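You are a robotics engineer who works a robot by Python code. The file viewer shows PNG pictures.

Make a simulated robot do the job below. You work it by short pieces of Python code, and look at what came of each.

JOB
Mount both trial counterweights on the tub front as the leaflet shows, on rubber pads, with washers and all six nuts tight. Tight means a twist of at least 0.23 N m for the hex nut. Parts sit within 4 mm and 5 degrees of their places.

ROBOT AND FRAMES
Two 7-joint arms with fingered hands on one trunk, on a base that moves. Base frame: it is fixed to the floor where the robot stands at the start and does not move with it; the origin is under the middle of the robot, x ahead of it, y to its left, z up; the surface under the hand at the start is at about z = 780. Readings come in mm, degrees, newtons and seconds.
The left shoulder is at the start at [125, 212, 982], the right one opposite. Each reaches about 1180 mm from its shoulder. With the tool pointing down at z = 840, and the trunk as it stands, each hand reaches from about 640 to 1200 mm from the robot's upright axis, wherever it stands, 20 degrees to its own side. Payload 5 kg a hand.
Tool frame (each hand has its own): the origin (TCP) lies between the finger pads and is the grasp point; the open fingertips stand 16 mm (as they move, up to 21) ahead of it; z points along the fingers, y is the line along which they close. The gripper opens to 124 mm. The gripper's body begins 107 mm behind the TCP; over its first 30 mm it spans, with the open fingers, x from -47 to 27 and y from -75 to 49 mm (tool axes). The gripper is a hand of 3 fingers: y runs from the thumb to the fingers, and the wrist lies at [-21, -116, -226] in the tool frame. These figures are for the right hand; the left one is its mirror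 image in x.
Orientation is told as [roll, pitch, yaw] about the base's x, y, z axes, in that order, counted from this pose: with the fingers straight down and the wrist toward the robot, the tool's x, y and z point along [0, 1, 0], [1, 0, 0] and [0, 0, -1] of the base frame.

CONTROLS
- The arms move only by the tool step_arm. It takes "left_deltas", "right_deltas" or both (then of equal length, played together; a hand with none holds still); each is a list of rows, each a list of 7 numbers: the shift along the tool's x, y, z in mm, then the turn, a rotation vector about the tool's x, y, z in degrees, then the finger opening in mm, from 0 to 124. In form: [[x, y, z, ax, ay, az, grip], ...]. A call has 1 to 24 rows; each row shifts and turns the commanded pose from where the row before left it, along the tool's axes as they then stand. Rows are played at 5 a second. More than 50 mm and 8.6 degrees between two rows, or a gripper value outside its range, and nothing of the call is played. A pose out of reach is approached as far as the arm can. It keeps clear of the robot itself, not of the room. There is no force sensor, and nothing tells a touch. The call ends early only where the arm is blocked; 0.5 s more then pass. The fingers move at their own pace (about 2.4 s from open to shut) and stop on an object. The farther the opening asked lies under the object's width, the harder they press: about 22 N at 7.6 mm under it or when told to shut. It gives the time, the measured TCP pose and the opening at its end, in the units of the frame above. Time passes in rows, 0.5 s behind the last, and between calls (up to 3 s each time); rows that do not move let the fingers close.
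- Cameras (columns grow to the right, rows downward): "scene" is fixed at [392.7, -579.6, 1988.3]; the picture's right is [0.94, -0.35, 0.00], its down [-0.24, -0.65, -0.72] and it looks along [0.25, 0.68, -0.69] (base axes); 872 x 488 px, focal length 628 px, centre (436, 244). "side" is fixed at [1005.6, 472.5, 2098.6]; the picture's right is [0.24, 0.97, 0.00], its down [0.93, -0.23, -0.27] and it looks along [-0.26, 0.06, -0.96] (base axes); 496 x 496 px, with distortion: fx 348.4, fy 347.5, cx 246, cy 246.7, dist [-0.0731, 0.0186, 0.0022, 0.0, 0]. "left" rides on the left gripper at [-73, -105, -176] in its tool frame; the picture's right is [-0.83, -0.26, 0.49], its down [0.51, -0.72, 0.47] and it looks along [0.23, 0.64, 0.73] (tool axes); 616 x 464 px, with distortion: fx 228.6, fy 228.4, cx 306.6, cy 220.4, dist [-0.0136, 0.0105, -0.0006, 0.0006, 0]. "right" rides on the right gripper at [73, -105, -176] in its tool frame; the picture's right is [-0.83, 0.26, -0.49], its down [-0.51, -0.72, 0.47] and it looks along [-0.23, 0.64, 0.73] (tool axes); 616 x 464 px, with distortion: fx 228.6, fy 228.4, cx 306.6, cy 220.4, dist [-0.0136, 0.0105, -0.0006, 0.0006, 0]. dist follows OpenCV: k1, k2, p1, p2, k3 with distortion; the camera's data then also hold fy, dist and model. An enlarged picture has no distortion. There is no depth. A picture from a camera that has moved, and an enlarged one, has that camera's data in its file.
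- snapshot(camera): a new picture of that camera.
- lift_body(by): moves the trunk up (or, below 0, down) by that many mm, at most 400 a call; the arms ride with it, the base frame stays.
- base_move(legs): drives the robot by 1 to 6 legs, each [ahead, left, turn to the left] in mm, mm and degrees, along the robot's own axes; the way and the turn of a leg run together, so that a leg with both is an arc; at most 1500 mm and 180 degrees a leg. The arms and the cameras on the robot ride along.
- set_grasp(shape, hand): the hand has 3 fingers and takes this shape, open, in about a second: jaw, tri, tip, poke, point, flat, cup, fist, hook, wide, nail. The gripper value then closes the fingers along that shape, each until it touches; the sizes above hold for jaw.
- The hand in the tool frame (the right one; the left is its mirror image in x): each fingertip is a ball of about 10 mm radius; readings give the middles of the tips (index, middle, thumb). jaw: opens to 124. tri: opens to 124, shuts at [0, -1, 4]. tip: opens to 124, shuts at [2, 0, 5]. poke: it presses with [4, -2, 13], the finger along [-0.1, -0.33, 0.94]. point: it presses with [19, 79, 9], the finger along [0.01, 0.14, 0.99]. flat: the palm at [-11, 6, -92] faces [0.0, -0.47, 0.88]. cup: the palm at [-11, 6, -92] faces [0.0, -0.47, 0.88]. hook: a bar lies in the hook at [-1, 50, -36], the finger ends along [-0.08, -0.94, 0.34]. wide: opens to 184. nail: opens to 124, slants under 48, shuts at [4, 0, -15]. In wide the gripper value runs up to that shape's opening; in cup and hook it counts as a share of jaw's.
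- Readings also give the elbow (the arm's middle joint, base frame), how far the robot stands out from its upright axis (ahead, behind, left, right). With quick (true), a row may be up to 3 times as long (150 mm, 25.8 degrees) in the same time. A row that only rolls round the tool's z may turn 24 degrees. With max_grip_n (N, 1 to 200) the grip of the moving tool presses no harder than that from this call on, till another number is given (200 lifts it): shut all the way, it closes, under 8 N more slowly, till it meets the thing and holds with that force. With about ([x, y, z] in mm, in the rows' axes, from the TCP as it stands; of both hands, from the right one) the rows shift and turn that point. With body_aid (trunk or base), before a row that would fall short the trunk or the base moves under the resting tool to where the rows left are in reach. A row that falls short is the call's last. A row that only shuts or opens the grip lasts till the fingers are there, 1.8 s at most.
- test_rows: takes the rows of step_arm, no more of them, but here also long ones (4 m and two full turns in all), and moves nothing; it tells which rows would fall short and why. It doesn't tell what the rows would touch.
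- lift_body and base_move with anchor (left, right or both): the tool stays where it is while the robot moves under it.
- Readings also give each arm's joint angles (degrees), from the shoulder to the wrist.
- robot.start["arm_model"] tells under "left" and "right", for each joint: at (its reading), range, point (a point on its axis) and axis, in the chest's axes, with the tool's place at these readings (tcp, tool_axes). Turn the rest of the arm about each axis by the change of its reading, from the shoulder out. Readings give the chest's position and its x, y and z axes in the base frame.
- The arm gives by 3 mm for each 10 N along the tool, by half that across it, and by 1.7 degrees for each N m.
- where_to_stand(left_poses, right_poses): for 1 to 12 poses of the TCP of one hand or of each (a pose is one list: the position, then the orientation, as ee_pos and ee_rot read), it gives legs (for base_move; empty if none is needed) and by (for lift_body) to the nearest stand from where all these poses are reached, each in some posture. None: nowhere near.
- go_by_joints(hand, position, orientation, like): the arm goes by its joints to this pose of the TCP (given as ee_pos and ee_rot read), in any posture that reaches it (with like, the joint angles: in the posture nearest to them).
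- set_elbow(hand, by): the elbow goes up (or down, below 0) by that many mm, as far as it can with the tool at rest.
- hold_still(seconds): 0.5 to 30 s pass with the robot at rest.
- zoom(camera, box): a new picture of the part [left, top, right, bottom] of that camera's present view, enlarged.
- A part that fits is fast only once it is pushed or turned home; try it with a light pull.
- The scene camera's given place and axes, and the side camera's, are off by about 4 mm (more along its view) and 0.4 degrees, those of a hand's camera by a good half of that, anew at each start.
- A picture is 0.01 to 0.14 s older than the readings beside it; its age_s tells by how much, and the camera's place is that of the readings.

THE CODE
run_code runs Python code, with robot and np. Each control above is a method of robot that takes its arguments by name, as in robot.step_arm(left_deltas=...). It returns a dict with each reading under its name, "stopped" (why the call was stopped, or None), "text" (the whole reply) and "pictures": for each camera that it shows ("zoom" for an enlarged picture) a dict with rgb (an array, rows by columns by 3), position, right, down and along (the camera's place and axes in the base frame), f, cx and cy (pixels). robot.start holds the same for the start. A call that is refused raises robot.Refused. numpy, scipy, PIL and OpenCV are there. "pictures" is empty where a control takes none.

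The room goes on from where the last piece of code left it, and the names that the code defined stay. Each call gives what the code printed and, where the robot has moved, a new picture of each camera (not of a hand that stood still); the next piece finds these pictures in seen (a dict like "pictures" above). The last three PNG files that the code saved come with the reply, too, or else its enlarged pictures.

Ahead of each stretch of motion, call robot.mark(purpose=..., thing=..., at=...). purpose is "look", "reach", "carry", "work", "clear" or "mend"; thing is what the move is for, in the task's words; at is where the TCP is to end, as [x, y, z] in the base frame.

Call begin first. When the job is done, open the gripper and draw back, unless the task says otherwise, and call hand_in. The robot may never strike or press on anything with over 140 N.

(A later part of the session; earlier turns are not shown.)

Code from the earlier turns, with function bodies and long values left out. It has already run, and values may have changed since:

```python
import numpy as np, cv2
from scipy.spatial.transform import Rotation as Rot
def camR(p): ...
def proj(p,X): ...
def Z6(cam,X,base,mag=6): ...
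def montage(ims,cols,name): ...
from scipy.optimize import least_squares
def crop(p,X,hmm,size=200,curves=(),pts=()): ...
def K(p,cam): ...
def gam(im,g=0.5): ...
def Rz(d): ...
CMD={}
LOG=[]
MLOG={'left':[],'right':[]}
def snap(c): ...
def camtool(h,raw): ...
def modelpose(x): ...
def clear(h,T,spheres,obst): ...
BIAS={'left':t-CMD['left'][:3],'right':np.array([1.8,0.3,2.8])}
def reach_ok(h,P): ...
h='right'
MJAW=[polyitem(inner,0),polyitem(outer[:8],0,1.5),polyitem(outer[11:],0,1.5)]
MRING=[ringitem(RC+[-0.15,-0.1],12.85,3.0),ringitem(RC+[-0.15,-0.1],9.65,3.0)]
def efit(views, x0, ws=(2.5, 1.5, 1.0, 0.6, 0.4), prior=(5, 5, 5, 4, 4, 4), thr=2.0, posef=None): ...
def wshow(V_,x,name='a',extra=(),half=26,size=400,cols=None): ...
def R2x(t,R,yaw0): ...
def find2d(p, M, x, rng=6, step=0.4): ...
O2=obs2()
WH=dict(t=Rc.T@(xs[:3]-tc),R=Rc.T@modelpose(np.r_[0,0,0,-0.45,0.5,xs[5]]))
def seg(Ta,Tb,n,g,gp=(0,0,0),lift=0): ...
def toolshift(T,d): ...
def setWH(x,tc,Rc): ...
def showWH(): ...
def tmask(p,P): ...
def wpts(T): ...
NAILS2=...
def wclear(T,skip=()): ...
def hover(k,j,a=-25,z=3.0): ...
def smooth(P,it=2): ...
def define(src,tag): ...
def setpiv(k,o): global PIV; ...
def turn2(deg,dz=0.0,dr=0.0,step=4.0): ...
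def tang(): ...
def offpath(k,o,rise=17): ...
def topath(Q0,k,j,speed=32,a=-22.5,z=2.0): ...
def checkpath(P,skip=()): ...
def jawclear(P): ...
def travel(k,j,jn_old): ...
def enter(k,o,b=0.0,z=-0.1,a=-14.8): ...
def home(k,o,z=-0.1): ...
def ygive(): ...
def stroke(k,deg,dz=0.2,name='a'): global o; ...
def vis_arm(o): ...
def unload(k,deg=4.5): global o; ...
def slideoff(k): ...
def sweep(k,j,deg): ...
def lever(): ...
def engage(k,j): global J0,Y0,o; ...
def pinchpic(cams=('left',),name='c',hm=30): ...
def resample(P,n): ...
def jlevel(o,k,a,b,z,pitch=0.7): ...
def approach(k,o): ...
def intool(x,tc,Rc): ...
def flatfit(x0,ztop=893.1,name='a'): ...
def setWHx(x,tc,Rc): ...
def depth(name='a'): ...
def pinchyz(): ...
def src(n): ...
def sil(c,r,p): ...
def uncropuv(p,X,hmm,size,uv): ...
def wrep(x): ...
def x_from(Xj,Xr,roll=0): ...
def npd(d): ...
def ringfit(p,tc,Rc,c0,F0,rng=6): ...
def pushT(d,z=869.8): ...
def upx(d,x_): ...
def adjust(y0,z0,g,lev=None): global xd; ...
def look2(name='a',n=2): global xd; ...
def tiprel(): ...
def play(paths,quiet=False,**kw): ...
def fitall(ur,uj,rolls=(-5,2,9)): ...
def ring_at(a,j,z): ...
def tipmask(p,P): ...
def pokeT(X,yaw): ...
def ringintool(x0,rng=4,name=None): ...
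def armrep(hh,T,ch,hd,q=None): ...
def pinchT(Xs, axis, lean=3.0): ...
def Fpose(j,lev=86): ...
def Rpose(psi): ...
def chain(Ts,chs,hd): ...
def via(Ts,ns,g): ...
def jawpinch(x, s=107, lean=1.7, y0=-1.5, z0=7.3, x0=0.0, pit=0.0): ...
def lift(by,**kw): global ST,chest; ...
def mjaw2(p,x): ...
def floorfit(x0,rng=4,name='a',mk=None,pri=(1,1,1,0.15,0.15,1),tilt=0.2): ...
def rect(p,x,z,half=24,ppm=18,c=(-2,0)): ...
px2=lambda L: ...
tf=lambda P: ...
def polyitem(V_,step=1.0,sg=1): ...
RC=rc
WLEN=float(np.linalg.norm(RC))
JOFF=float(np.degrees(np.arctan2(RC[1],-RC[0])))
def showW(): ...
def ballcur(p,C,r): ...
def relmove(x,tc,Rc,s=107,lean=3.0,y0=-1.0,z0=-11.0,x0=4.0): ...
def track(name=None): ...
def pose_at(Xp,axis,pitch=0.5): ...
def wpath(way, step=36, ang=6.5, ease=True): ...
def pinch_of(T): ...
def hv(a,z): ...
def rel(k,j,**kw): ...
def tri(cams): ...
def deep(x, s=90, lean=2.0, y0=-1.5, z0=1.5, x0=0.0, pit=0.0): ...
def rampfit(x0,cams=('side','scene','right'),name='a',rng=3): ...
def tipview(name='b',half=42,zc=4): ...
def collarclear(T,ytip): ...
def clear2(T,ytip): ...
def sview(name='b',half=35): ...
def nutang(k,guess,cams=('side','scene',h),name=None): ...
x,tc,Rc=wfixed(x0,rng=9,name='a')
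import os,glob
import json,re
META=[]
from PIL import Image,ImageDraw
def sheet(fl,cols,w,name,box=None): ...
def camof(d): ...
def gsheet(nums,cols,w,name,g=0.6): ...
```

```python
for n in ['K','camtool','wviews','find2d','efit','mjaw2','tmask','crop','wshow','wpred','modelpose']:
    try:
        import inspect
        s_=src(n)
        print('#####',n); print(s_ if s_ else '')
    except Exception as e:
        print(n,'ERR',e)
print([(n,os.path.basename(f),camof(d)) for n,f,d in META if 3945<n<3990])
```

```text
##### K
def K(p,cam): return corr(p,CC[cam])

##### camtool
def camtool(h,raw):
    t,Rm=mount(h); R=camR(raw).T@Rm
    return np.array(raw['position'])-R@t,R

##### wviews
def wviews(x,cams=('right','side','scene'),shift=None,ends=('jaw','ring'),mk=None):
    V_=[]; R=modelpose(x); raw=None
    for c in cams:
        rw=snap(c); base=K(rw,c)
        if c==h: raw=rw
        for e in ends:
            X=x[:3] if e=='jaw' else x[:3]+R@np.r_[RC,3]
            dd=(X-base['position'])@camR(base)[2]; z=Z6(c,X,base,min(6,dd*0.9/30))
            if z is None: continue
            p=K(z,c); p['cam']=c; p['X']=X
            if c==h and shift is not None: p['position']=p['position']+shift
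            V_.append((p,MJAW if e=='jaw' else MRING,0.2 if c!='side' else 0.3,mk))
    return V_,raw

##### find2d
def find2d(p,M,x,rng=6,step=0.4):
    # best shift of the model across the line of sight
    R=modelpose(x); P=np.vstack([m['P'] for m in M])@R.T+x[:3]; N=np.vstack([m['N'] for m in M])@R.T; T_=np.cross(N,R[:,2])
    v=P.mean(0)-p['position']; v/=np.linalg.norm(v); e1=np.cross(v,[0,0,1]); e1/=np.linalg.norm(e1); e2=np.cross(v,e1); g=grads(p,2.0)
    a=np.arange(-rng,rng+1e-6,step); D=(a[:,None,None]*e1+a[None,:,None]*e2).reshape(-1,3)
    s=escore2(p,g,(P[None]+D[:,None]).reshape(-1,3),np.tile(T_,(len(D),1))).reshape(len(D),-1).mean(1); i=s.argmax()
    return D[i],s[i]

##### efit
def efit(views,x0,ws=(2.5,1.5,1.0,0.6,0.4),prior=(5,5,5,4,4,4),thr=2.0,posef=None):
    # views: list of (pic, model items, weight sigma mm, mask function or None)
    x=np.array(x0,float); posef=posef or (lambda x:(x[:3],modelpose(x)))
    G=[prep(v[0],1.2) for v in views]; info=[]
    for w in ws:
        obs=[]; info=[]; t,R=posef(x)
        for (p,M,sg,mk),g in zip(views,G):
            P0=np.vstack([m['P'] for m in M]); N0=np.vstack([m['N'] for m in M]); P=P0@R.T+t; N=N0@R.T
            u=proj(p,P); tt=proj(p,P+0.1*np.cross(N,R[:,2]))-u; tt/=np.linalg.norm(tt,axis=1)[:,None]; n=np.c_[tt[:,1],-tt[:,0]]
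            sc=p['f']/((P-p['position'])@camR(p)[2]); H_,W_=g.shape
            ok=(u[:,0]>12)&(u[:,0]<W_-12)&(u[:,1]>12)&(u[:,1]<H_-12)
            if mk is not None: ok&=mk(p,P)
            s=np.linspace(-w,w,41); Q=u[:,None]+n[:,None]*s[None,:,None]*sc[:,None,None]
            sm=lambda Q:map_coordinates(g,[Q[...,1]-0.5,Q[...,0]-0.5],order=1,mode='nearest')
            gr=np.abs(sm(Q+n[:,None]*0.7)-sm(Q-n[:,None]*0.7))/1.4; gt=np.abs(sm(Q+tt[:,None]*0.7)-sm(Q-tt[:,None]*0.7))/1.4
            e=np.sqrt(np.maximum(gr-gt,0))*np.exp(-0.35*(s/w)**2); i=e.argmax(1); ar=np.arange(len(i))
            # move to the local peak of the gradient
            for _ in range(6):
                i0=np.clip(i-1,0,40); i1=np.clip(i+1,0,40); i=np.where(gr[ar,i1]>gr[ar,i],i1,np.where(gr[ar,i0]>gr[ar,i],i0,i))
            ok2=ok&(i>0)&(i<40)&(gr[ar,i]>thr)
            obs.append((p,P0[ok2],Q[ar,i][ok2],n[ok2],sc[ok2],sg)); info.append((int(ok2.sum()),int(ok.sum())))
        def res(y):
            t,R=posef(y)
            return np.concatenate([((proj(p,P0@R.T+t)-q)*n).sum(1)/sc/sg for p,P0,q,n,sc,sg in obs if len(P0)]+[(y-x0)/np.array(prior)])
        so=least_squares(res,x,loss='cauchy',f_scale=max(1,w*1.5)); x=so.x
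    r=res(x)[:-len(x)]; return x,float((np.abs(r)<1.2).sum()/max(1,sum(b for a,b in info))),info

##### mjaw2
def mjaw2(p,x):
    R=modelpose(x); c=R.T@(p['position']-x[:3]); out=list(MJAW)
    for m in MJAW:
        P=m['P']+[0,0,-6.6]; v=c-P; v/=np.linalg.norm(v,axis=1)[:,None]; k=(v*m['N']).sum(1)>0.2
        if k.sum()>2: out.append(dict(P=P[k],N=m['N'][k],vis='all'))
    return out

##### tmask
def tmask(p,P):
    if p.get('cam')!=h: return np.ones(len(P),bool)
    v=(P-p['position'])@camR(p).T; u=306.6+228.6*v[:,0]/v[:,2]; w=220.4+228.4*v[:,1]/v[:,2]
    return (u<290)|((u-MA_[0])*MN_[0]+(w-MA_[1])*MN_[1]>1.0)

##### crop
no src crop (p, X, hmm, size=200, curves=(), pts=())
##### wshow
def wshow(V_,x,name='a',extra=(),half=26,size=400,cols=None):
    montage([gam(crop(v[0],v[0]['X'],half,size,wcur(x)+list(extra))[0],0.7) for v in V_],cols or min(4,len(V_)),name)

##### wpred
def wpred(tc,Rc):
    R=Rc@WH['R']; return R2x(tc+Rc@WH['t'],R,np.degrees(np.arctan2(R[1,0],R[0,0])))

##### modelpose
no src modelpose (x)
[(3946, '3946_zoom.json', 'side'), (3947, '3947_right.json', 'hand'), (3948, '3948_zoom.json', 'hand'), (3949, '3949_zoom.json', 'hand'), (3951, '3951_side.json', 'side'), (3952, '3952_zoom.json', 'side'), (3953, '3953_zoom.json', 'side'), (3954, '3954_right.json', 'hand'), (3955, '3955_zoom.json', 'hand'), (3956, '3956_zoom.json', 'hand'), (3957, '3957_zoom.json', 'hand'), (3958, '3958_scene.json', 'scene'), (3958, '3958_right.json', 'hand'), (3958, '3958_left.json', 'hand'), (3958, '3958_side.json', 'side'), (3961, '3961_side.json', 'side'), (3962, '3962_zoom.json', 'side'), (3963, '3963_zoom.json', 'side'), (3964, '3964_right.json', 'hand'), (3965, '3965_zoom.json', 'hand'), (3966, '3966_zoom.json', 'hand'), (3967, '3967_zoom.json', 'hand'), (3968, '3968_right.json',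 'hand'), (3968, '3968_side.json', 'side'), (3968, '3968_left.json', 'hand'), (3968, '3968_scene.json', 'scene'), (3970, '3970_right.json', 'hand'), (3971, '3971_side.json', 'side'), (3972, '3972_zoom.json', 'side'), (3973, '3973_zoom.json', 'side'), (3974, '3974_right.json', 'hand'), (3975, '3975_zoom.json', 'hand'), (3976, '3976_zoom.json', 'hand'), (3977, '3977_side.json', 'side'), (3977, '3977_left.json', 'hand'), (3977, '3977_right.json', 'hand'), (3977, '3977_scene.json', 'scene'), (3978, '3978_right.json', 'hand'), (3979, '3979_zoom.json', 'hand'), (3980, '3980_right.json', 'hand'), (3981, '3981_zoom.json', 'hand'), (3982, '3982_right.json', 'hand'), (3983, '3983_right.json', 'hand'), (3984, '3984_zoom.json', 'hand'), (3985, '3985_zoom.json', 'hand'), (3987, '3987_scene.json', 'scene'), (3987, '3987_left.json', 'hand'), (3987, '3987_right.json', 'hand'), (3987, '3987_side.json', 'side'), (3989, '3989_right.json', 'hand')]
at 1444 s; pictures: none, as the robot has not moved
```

```python
def ld(n,kind='zoom'):
    d=json.load(open('pics/%03d_%s.json'%(n,kind))); d={k:(np.array(v) if isinstance(v,list) else v) for k,v in d.items()}
    d['rgb']=np.array(Image.open('pics/%03d_%s.png'%(n,kind)).convert('RGB')); return d
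def oldfit(nraw,items,x0,name):
    raw=ld(nraw,'right'); tc,Rc=camtool(h,raw); V_=[]; Rm=modelpose(x0); tg=[]
    for n,c,e in items:
        p=K(ld(n),c); p['cam']=c; loc=np.zeros(3) if e=='jaw' else np.r_[RC,3]; p['X']=x0[:3]+Rm@loc; M=MJAW if e=='jaw' else MRING
        D,s=find2d(p,M,x0,12,0.5); X=p['X']+D; r=X-p['position']; print(n,c,e,round(s,2),D.round(1))
        if s>0.6: tg.append((loc,X,r/np.linalg.norm(r)))
        V_.append((p,M,0.25,tmask))
    x1=least_squares(lambda y:np.concatenate([np.cross(y[:3]+modelpose(y)@l-X,r)/0.5 for l,X,r in tg]+[(y-x0)/[10,10,10,5,5,10]]),x0,loss='soft_l1').x
    x,fr,info=efit(V_,x1,ws=(1.5,1,0.7,0.5),prior=(2,2,2,3,3,2)); print(x.round(2),fr,info)
    old=dict(WH); setWH(x,tc,Rc); showWH(); print('jaw',WH['t'].round(1),'ring',(WH['t']+WH['R']@np.r_[RC,3]).round(1)); WH.update(old)
    wshow(V_,x,name,cols=4); return x,tc,Rc
raw=ld(3954,'right'); tc,Rc=camtool(h,raw)
Rw=Rc@np.c_[[-1,0,0],[0,1,0],[0,0,-1]]@Rz(JOFF); Xp=tc+Rc@[4.5,-1.5,-11]; t_=Xp-Rw@np.r_[RC*83/WLEN,0]
x0=R2x(t_,Rw,np.degrees(np.arctan2(Rw[1,0],Rw[0,0]))); print(x0.round(1))
xo1,_,_=oldfit(3954,[(3952,'side','jaw'),(3953,'side','ring'),(3955,h,'jaw'),(3956,h,'ring')],x0,'a')
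xo2,_,_=oldfit(3964,[(3962,'side','jaw'),(3963,'side','ring'),(3965,h,'jaw'),(3966,h,'ring')],xo1,'b')
xo3,_,_=oldfit(3974,[(3972,'side','jaw'),(3973,'side','ring'),(3975,h,'jaw'),(3976,h,'ring')],xo2+[0,0,12,0,0,0],'c')
```

```text
[812.5 407.8 857.2 -13.9  12.4  63.3]
3952 side jaw 0.54 [ 0.8 -5.5  0.2]
3953 side ring 0.19 [ 6.8 10.8 -3.6]
3955 right jaw 0.31 [11.4  6.3  3.3]
3956 right ring 0.32 [ 9.  11.7 -8.3]
[811.23 405.05 850.48 -14.76  13.68  62.48] 0.22304832713754646 [(49, 108), (12, 80), (1, 1), (15, 80)]
   lever 82.4 top at pinch y -1.25 z -5.47 | droop(jaw down) 1.5 swivel -0.8 roll -0.3
jaw [-77.9  -2.4  -3.7] ring [110.5   0.2 -11.7]
3962 side jaw 0.57 [ 1.2 -3.3 -0. ]
3963 side ring 0.23 [ 0.4 12.  -2.1]
3965 right jaw 0.22 [10.7 10.7  5.9]
3966 right ring 0.24 [-1.1 11.   1.4]
[810.32 402.52 841.68 -21.15  11.07  63.19] 0.26865671641791045 [(67, 108), (13, 80), (0, 0), (14, 80)]
   lever 83.1 top at pinch y -1.53 z -0.47 | droop(jaw down) 4.4 swivel -1.3 roll 5.7
jaw [-78.4  -3.3   5.6] ring [109.4   1.1 -12. ]
3972 side jaw 0.46 [11.5 -8.6 -1.3]
3973 side ring 0.22 [ 0.2 14.2 -2.4]
3975 right jaw 0.13 [ 4.7 -8.5 -5.4]
3976 right ring 0.25 [-8.4 -1.7  7.9]
[809.79 401.42 850.35 -22.12   9.23  62.87] 0.23507462686567165 [(50, 108), (11, 80), (0, 0), (22, 80)]
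   lever 82.5 top at pinch y -0.48 z 4.90 | droop(jaw down) 3.9 swivel -1.9 roll 7.5
jaw [-77.8  -3.2  10.2] ring [110.    3.5  -5.7]
at 1444 s; pictures: a.png, b.png, c.png
```

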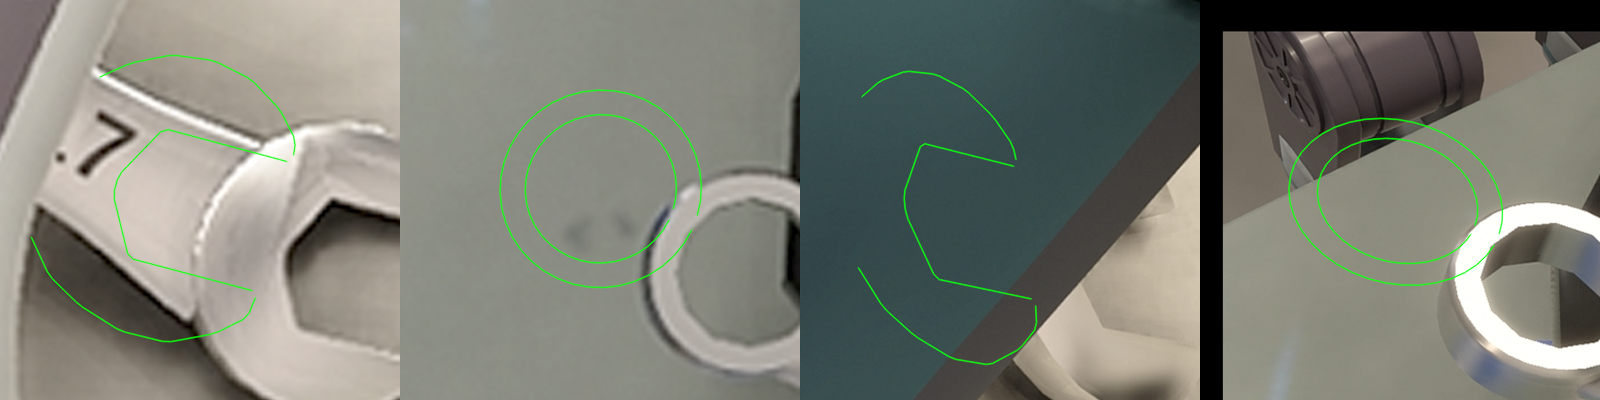

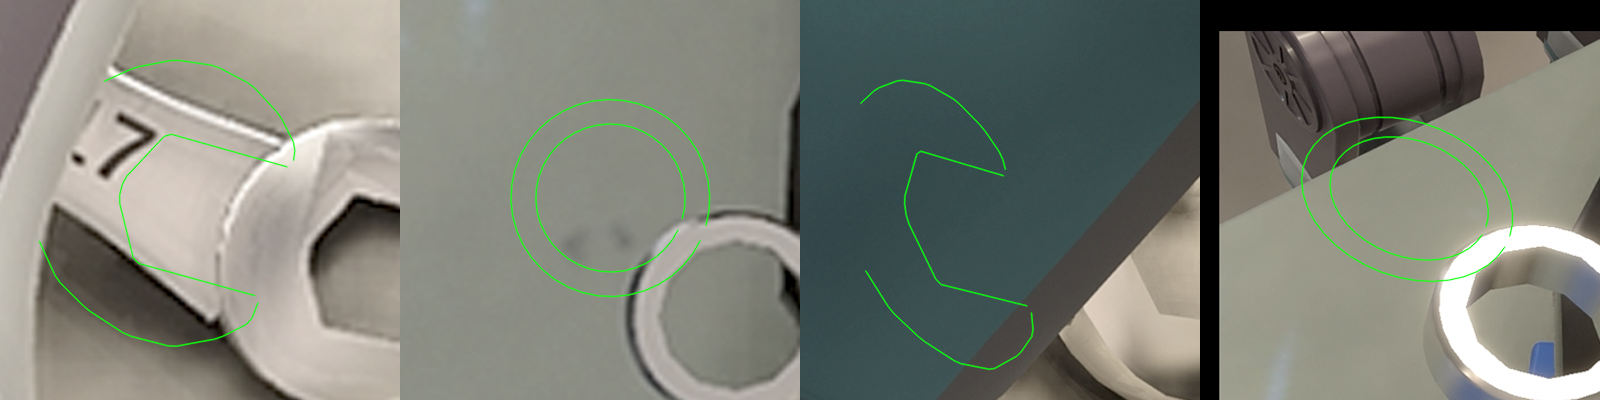

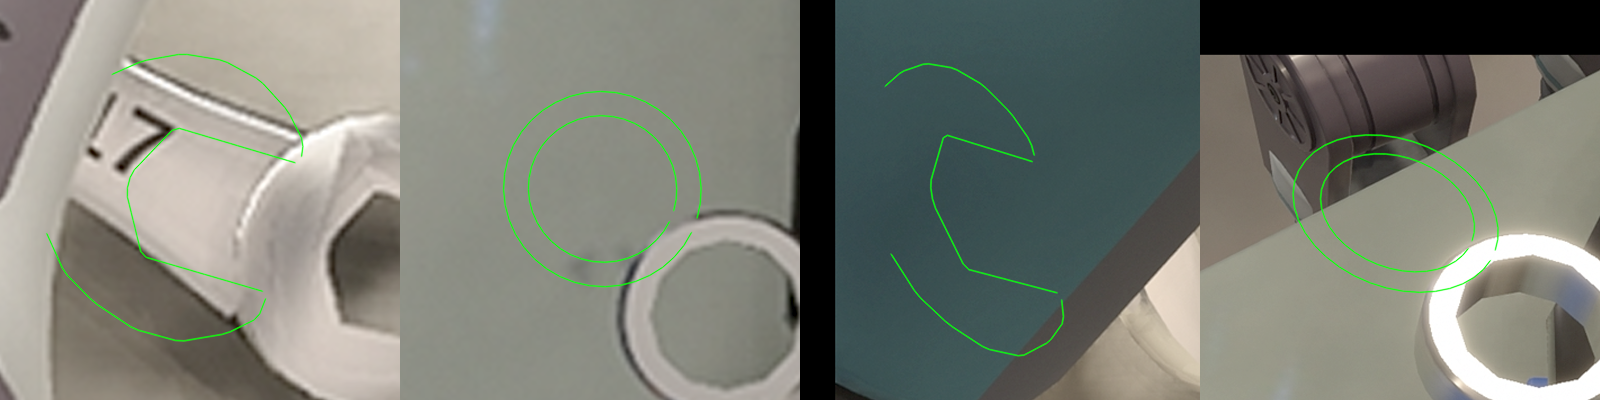

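```python
raw=ld(3954,'right'); tc,Rc=camtool(h,raw)
Xp=tc+Rc@[4.5,-1.5,-11]; t_=Xp-Rw@np.r_[RC*106/WLEN,0]
x0=R2x(t_,Rw,np.degrees(np.arctan2(Rw[1,0],Rw[0,0]))); print(x0.round(1))
xo1,_,_=oldfit(3954,[(3952,'side','jaw'),(3953,'side','ring'),(3955,h,'jaw'),(3956,h,'ring')],x0,'a')
xo2,_,_=oldfit(3964,[(3962,'side','jaw'),(3963,'side','ring'),(3965,h,'jaw'),(3966,h,'ring')],xo1,'b')
xo3,_,_=oldfit(3974,[(3972,'side','jaw'),(3973,'side','ring'),(3975,h,'jaw'),(3976,h,'ring')],xo2+[0,0,12,0,0,0],'c')
```

```text
[827.1 424.  849.9 -13.9  12.4  63.3]
3952 side jaw 0.9 [-2.5 -0.2  0.4]
3953 side ring 0.99 [-1.9 -0.6  0.6]
3955 right jaw 0.39 [ 0.  -6.9 -5. ]
3956 right ring 0.99 [-0.5 -0.4  0.3]
[825.26 423.93 849.24 -12.69  13.29  62.87] 0.891640866873065 [(100, 108), (77, 80), (50, 55), (80, 80)]
   lever 105.0 top at pinch y 0.23 z -9.08 | droop(jaw down) -0.3 swivel -0.2 roll -1.4
jaw [-100.5   -0.2  -10. ] ring [ 88.1   0.5 -12.1]
3962 side jaw 0.92 [-0.9  1.3  0.1]
3963 side ring 0.97 [ 3.5 -3.1 -0.4]
3965 right jaw 0.41 [ 2.1 -6.1 -4.4]
3966 right ring 1.0 [ 1.9 -2.4 -1.9]
[825.43 424.85 850.12 -10.91  14.82  63.94] 0.84 [(99, 108), (76, 80), (48, 57), (80, 80)]
   lever 105.5 top at pinch y -1.89 z -9.35 | droop(jaw down) -0.7 swivel 1.3 roll -3.7
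jaw [-101.     0.4  -11. ] ring [ 87.6  -3.9 -11.8]
3972 side jaw 0.9 [-0.7  0.8  0.1]
3973 side ring 0.97 [-0.7  0.2  0.1]
3975 right jaw 0.42 [2.5 0.9 0.6]
3976 right ring 1.0 [ 0.8  0.4 -0.6]
[826.37 425.29 863.77  -9.07  15.01  63.41] 0.7147239263803681 [(98, 108), (79, 80), (27, 58), (80, 80)]
   lever 105.4 top at pinch y -1.20 z -8.03 | droop(jaw down) -1.8 swivel 0.9 roll -5.2
jaw [-100.8    0.4  -11.7] ring [87.7 -2.8 -8.8]
at 1444 s; pictures: a.png, b.png, c.png
```

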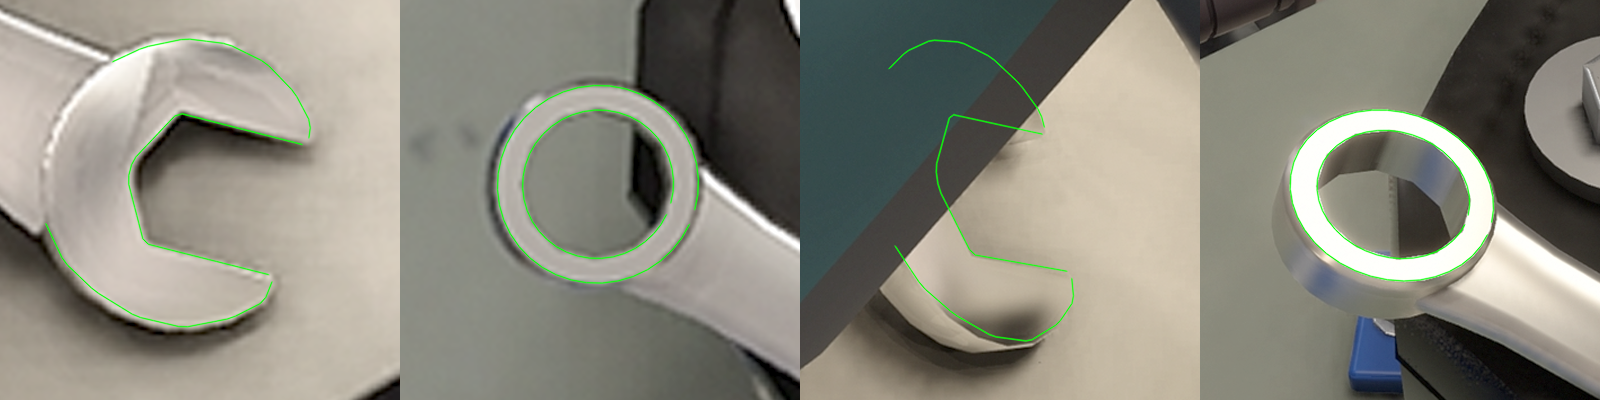

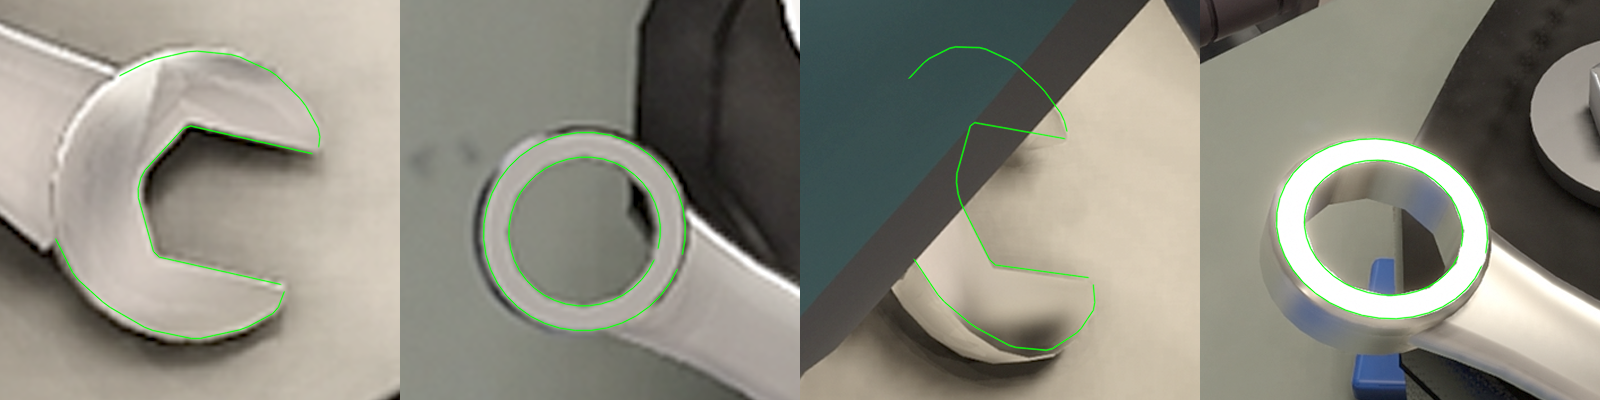

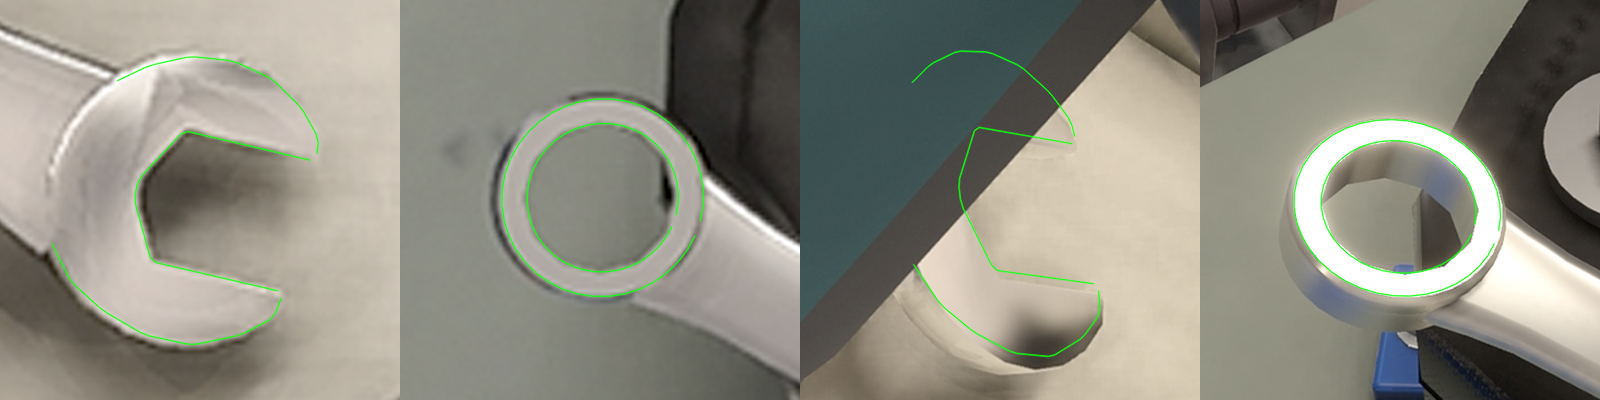

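```python
def toolcrop(n,nraw,half=26,size=560):
    raw=ld(nraw,'right'); tc,Rc=camtool(h,raw); p=K(ld(n),h); Xc=tc+Rc@[4,0,-13]; u=proj(p,Xc[None])[0]
    ok=(30<u[0]<p['rgb'].shape[1]-30) and (30<u[1]<p['rgb'].shape[0]-30) and np.linalg.norm(np.array(raw['position'])-ld(n)['position'])<1
    return (gam(crop(p,Xc,half,size,[])[0],0.5) if ok else None),tc
outs=[]
lastraw=None
for n,f,d in META:
    if f.endswith('_right.json'): lastraw=n
    if f.endswith('_zoom.json') and camof(d)=='hand' and (3950<n<4400 or n>5230):
        raw=json.load(open('pics/%03d_right.json'%lastraw))
        if np.linalg.norm(np.array(raw['position'])-d['position'])>1: continue
        # is the pinch in this zoom?
        rw=dict((k,np.array(v) if isinstance(v,list) else v) for k,v in raw.items()); tc,Rc=camtool(h,rw); v=camR(d if False else dict((k,np.array(v) if isinstance(v,list) else v) for k,v in d.items()))@(tc+Rc@[4,0,-13]-d['position'])
        u=(d['cx']+d['f']*v[0]/v[2],d['cy']+d['f']*v[1]/v[2])
        if 100<u[0]<516 and 80<u[1]<384: outs.append((n,lastraw,tc.round(1)))
for o_ in outs: print(o_)
```

```text
(3957, 3954, array([759.3, 350.9, 871.8]))
(3967, 3964, array([759.3, 350.9, 872. ]))
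(4073, 4066, array([916.8, 620.8, 891.1]))
(4255, 4254, array([562.4, 848.1, 890.1]))
(4304, 4303, array([441.8, 577.4, 895.4]))
(5238, 5237, array([376.4, 281.7,  -6.1]))
(5247, 5246, array([378.2, 279.6,  -7. ]))
(5327, 5326, array([744.3, 393.6, 893.4]))
(5411, 5410, array([762.2, 417.9, 875.6]))
(5420, 5419, array([760.5, 416.1, 875.5]))
(5430, 5429, array([762.3, 417.9, 880.8]))
(5451, 5450, array([752.5, 411.5, 887.4]))
(5478, 5477, array([747.7, 402.9, 857.6]))
(5488, 5487, array([749.6, 404.9, 865.6]))
(5497, 5496, array([747.9, 399. , 858.5]))
(5523, 5522, array([747.3, 402.7, 857.4]))
(5536, 5535, array([748. , 400.9, 852.6]))
(5547, 5546, array([754.3, 403.9, 864.1]))
(5618, 5617, array([753.4, 392.1, 865.7]))
(5627, 5626, array([753.6, 392.3, 868.2]))
(5664, 5663, array([755.6, 381.1, 855. ]))
(5669, 5668, array([755.6, 381.1, 855. ]))
(5683, 5682, array([755.3, 377.9, 853.9]))
(5698, 5697, array([754.9, 377.8, 853.6]))
(5713, 5712, array([754.3, 378.8, 852.8]))
at 1444 s; pictures: none, as the robot has not moved
```

```python
ims=[]
for n,nr in [(3957,3954),(3967,3964),(4073,4066),(4304,4303),(5238,5237),(5247,5246),(5618,5617),(5627,5626)]:
    im,tc=toolcrop(n,nr,half=24,size=440); im=Image.fromarray(np.ascontiguousarray(im)); ImageDraw.Draw(im).text((3,3),str(n),fill=(255,0,0)); ims.append(np.array(im))
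montage(ims,4,'a')
```

```text
at 1444 s; pictures: a.png
```

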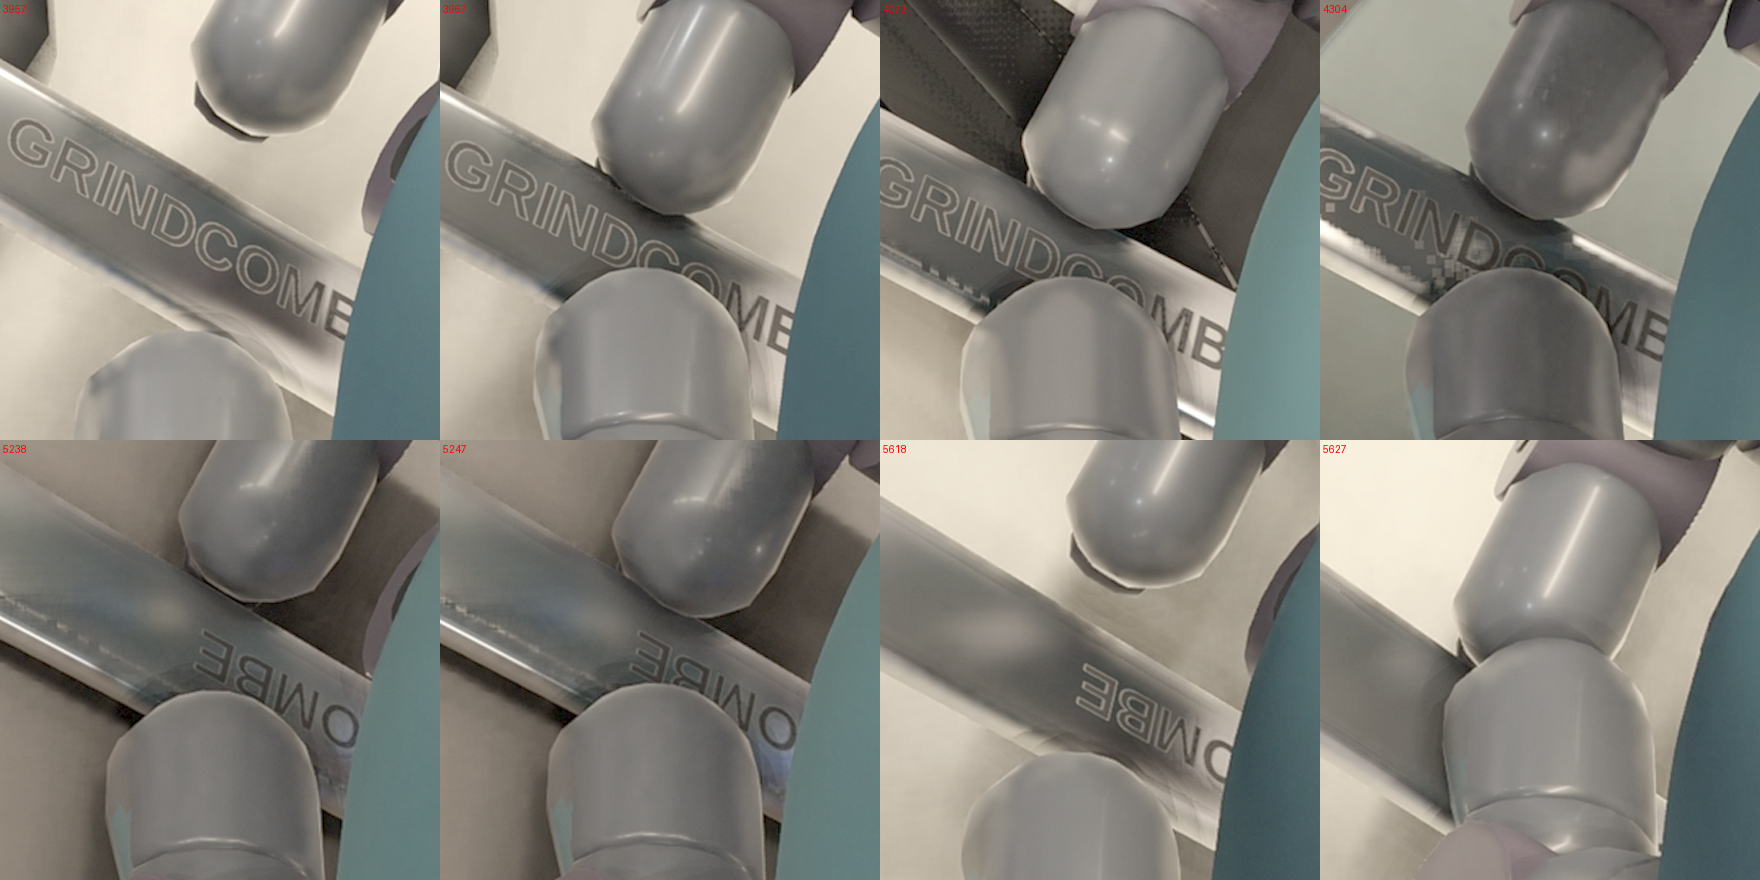

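```python
for i in (314,315,316,317,428,429):
    t_=LOG[i][3]['text']; print(i,[l for l in t_.split('\n') if not l.startswith(('left','right_joint','chest','stands','right_elbow','trunk','robot x','right joints'))]); print()
print(open('now.json').read()[:300])
import linecache
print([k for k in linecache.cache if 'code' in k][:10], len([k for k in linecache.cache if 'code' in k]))
```

```text
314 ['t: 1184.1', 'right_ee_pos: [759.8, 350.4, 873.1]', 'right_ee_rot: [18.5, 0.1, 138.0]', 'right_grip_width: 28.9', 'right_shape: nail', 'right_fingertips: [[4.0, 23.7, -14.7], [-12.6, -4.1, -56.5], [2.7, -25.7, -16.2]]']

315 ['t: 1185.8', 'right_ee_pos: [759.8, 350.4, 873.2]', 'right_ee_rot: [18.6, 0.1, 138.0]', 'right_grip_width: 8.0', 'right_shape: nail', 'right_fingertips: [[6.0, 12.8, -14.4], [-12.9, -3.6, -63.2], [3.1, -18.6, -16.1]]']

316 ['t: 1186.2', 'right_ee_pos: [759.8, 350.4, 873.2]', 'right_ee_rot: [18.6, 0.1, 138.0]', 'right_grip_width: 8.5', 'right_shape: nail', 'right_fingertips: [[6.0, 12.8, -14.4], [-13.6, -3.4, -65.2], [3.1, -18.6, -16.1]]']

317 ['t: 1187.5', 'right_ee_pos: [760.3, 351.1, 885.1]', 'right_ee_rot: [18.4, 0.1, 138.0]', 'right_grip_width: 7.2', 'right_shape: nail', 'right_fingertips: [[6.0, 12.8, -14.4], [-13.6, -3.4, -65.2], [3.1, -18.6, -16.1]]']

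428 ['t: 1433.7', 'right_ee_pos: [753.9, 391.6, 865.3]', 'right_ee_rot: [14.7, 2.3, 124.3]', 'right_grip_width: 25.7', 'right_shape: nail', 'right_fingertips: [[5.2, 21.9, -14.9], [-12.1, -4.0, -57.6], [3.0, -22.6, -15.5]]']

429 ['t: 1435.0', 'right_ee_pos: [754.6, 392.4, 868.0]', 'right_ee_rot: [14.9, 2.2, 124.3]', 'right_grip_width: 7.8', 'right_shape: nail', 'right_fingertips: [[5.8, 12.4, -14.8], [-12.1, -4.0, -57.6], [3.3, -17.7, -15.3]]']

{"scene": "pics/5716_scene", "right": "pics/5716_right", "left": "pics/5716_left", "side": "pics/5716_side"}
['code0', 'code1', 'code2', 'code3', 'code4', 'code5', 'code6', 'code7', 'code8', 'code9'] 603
at 1444 s; pictures: none, as the robot has not moved
```

```python
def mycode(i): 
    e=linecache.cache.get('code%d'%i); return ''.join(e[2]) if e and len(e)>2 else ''
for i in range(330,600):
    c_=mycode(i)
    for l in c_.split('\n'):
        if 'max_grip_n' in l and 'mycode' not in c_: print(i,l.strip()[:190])
```

```text
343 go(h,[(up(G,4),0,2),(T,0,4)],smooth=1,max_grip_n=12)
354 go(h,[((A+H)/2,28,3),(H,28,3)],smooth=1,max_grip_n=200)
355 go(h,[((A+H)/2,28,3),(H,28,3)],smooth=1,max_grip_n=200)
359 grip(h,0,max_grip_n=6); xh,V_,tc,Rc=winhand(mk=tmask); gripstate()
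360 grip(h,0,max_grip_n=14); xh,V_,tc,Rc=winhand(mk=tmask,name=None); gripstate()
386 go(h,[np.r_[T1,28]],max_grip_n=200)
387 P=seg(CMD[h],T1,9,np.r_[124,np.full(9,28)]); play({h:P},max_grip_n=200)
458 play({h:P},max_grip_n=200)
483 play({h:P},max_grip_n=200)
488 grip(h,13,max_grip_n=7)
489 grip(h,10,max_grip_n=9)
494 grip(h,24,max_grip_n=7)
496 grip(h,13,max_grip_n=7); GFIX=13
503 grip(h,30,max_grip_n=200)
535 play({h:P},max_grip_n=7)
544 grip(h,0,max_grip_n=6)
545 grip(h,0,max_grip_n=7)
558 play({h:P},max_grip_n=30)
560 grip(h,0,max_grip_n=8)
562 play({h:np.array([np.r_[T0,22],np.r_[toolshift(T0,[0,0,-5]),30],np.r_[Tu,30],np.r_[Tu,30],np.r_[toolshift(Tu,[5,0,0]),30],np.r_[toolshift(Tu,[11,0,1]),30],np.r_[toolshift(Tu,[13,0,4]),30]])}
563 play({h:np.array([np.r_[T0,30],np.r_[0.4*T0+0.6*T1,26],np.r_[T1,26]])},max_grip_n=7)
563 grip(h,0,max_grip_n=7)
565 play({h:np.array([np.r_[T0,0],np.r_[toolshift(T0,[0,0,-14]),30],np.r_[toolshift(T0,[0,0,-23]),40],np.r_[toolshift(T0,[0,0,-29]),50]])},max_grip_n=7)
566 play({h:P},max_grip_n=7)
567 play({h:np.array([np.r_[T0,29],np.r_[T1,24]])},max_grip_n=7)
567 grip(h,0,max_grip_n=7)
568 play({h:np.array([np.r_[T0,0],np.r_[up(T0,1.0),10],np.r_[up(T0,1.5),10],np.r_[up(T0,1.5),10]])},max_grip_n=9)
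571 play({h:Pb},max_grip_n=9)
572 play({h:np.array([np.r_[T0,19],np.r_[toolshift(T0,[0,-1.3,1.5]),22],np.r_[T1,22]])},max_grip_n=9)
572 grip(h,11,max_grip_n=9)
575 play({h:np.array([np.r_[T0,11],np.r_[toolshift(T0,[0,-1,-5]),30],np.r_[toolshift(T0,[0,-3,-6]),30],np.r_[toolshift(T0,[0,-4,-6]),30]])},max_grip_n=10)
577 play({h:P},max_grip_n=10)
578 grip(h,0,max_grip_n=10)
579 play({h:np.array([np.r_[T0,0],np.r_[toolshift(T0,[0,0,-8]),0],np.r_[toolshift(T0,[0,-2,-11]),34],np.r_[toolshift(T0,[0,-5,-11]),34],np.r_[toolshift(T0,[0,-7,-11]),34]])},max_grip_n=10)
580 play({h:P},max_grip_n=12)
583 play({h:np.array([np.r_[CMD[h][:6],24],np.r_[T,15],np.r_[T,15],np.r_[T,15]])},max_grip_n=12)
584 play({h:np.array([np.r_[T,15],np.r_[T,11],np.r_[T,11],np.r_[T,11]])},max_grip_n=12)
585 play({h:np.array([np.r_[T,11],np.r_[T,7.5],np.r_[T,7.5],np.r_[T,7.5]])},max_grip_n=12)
at 1444 s; pictures: none, as the robot has not moved
```

```python
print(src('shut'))
robot.mark(purpose='mend',thing='wrench',at=[float(v) for v in CMD[h][:3].round(0)])
T0=CMD[h][:6].copy()
play({h:np.array([np.r_[T0,7.5],np.r_[toolshift(T0,[0,1,2.5]),14],np.r_[toolshift(T0,[0,3,3]),22],np.r_[toolshift(T0,[0,4,2]),30],np.r_[toolshift(T0,[0,4,2]),30]])},max_grip_n=8)
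XR,tc,Rc=rampfit(x,name='a',rng=7); XR,tc,Rc=rampfit(XR,name='a',rng=2); setWH(XR,tc,Rc); showWH(); tiprel()
nutang('F',15,name='b')
```

```text
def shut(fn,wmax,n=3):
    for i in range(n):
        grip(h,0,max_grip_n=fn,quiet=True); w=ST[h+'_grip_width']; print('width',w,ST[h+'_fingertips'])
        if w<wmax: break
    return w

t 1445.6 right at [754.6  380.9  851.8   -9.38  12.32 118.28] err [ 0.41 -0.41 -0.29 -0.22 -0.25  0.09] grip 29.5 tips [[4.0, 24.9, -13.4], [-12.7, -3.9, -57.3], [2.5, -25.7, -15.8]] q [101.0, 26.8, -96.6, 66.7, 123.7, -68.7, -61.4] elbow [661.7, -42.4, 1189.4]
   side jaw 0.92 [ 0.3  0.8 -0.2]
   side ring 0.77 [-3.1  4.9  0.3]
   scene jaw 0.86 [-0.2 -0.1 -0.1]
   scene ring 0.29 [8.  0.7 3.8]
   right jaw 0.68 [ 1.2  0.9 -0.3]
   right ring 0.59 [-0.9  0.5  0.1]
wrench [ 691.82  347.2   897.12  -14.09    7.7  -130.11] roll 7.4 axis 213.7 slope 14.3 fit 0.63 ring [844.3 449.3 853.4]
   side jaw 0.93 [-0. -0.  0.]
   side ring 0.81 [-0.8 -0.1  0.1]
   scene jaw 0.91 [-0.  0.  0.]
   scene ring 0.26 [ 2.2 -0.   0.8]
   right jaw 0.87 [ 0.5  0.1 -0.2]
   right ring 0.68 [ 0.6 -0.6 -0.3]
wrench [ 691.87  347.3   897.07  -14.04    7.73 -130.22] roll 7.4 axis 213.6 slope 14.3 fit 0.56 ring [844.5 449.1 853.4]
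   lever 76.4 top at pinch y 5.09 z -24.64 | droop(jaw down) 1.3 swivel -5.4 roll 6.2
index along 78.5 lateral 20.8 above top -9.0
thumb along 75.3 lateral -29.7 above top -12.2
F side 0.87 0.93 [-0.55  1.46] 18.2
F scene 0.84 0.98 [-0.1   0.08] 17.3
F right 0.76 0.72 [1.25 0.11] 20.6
at 1446 s; pictures: scene, right, side, a.png, b.png
```

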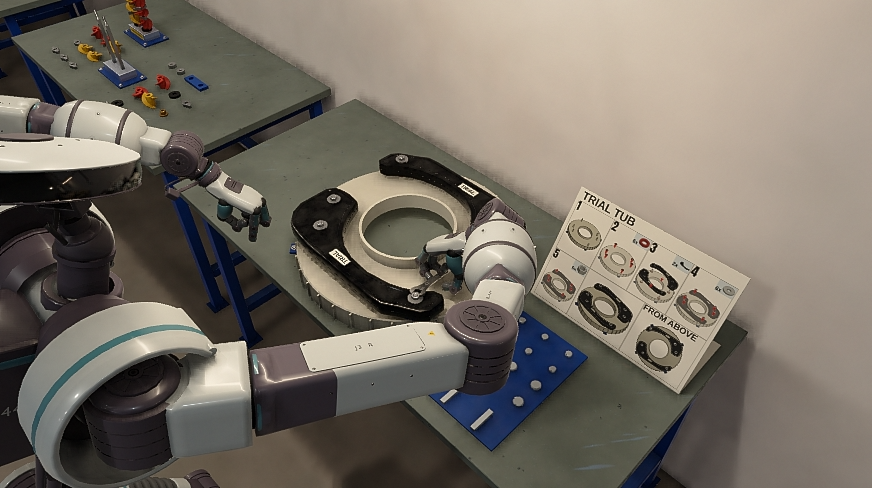

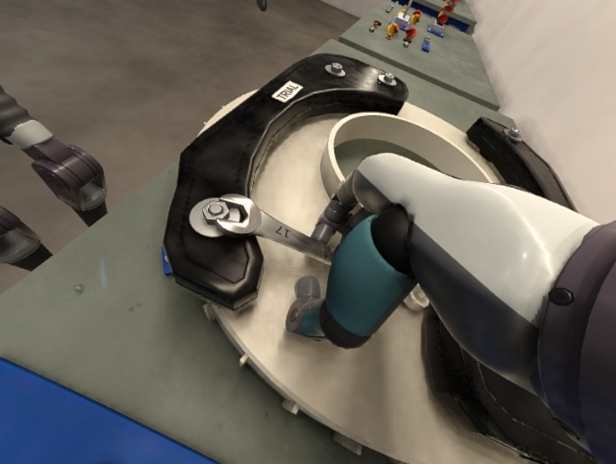

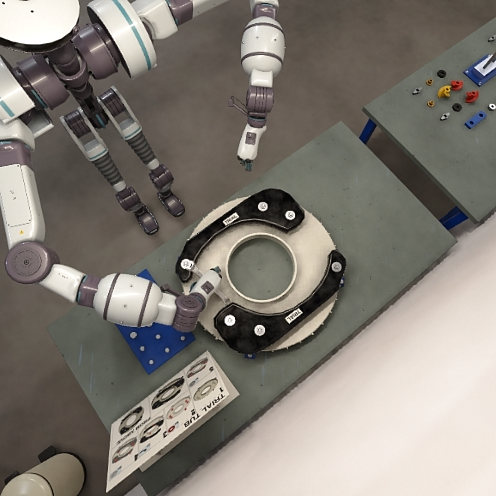

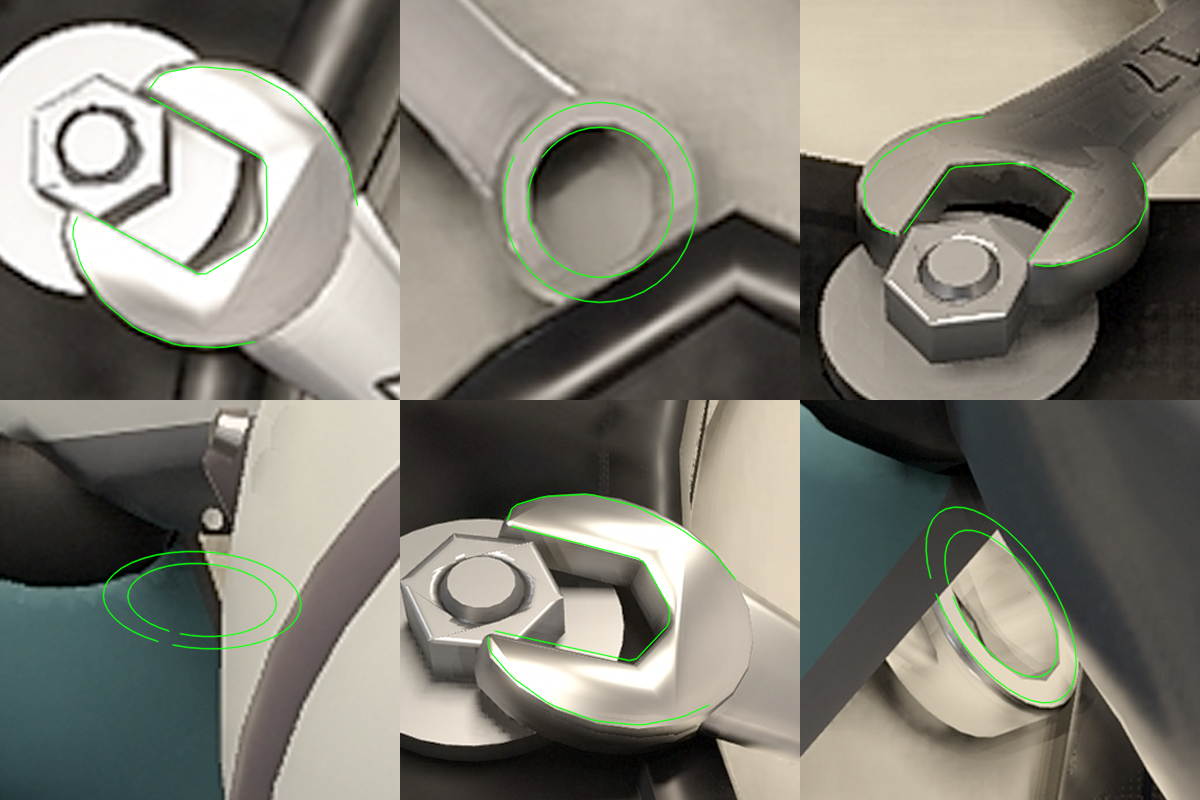

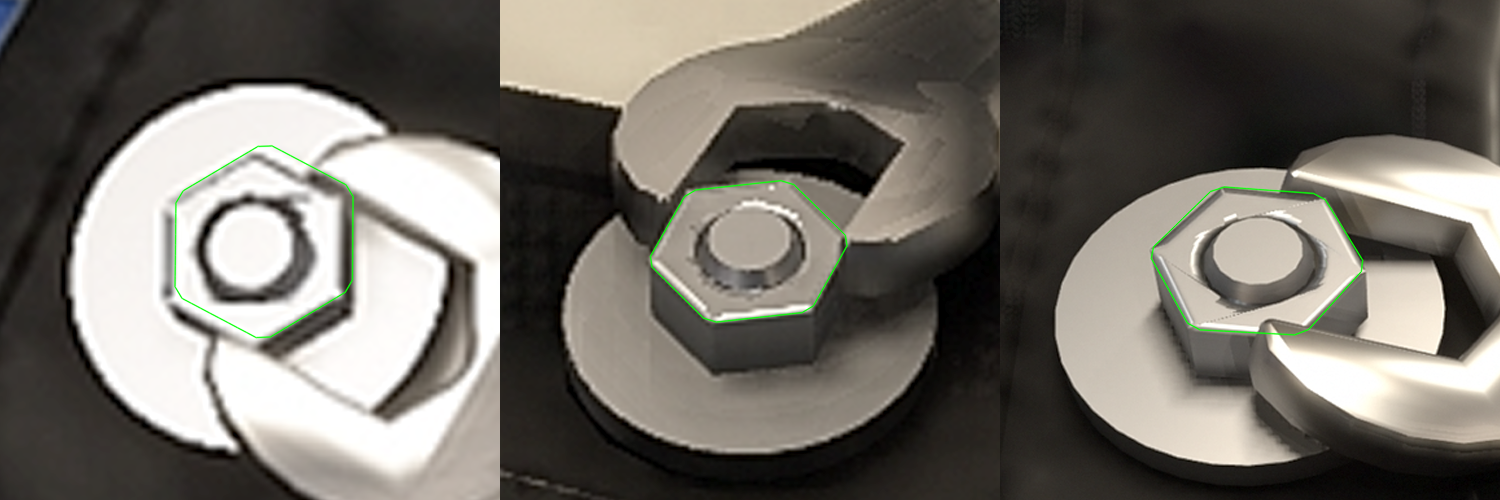

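```python
xr=XR.copy(); Rw=modelpose(xr); e=-Rw@np.r_[RC,0]/WLEN
xr=R2x(xr[:3],Rot.from_rotvec(np.radians(-1.0)*e).as_matrix()@Rw,xr[5])
TD=deep(xr,s=WLEN-105,lean=-1.4,y0=-0.7,z0=-10.0,x0=4.5); print(TD.round(1),(TD-CMD[h][:6]).round(1))
T0=CMD[h][:6].copy(); P=seg(T0,TD,7,30,gp=(4,0,-12)); P[-2:,6]=27; print(reach_ok(h,P))
for Q in P: print(clear(h,np.r_[Q[:3]+BIAS[h],Q[3:6]],[(a,b+np.sign(b)*8,c,r) for a,b,c,r in NAILS2],O2)[:2])
```

```text
[779.2 403.8 859.9 -14.4   7.5 124.5] [25.  22.4  7.8 -5.2 -5.1  6.4]
None
(np.float64(13.9), 'near')
(np.float64(17.2), 'near')
(np.float64(17.2), 'collar')
(np.float64(14.8), 'collar')
(np.float64(12.7), 'collar')
(np.float64(11.3), 'collar')
(np.float64(10.6), 'collar')
(np.float64(10.4), 'collar')
at 1446 s; pictures: scene, side
```

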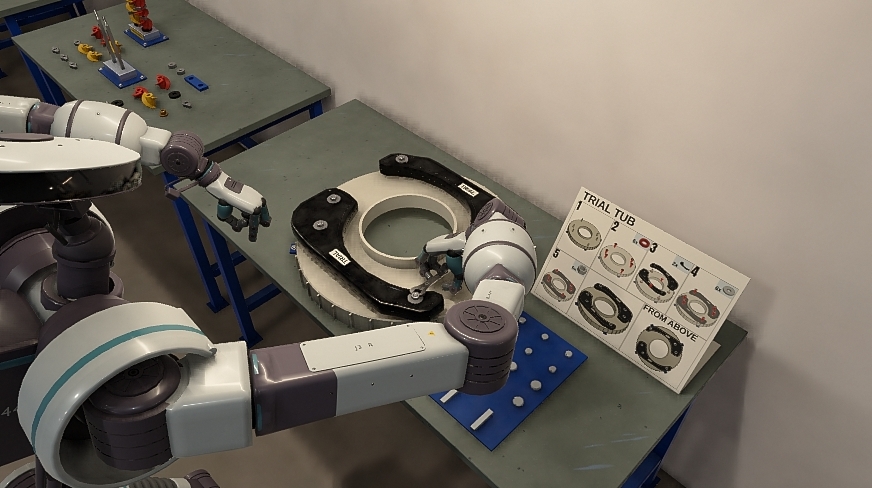

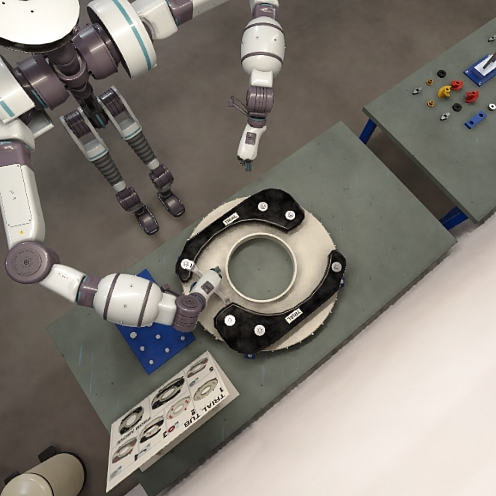

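```python
robot.mark(purpose='reach',thing='wrench',at=[float(v) for v in TD[:3].round(0)])
P[:,6]=30; P[-2:,6]=26.5
play({h:P},max_grip_n=8)
XR,tc,Rc=rampfit(XR,name='a',rng=3); setWH(XR,tc,Rc); showWH(); tiprel()
x1,tc,Rc=floorfit(XR,rng=3,name=None,pri=(2,2,2,2,2,1),mk=tmask,tilt=0.7); setWH(x1,tc,Rc); showWH()
def nowcrop(half=24,size=560):
    raw=snap(h); tc,Rc=camtool(h,raw); Xc=tc+Rc@[4,0,-13]; p=K(Z6(h,Xc,K(raw,h),6),h); return gam(crop(p,Xc,half,size,[])[0],0.5)
montage([toolcrop(3957,3954,size=800)[0],nowcrop(size=800)],2,'b')
```

```text
t 1447.5 right at [780.   403.3  858.6  -14.39   7.72 124.55] err [ 0.81 -0.46 -1.26 -0.02  0.22  0.01] grip 26.4 tips [[5.2, 23.0, -14.3], [-12.7, -3.8, -56.5], [3.1, -24.6, -15.6]] q [103.1, 19.6, -98.4, 57.2, 121.9, -75.3, -67.0] elbow [658.1, 22.1, 1199.1]
   side jaw 0.93 [-0.1 -0.3  0.1]
   side ring 0.9 [-1.   0.1  0.1]
   scene jaw 0.9 [0.2 0.1 0.1]
   scene ring 0.32 [-0.2 -0.  -0.1]
   right jaw 0.83 [-0.4  0.7  0.3]
   right ring 0.13 [ 3.  -0.5  0.3]
wrench [ 691.69  347.37  897.7   -13.26    8.52 -130.29] roll 6.3 axis 213.6 slope 14.5 fit 0.68 ring [844.1 449.2 853.4]
   lever 105.6 top at pinch y -1.50 z -11.52 | droop(jaw down) -0.1 swivel -0.1 roll -1.3
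index along 104.9 lateral 24.6 above top 2.2
thumb along 106.9 lateral -23.0 above top 4.6
wrench [ 692.5   347.57  898.62  -12.61    7.8  -130.92] fit 0.59 [0.85, 0.12] in tool jaw [109.55  -2.1  -13.07] ring [-78.94  -4.15 -18.99] tc [777.97 404.67 858.51]
   lever 105.1 top at pinch y -3.19 z -14.30 | droop(jaw down) 0.9 swivel 0.6 roll -1.4
at 1447 s; pictures: scene, right, side, a.png, b.png
```

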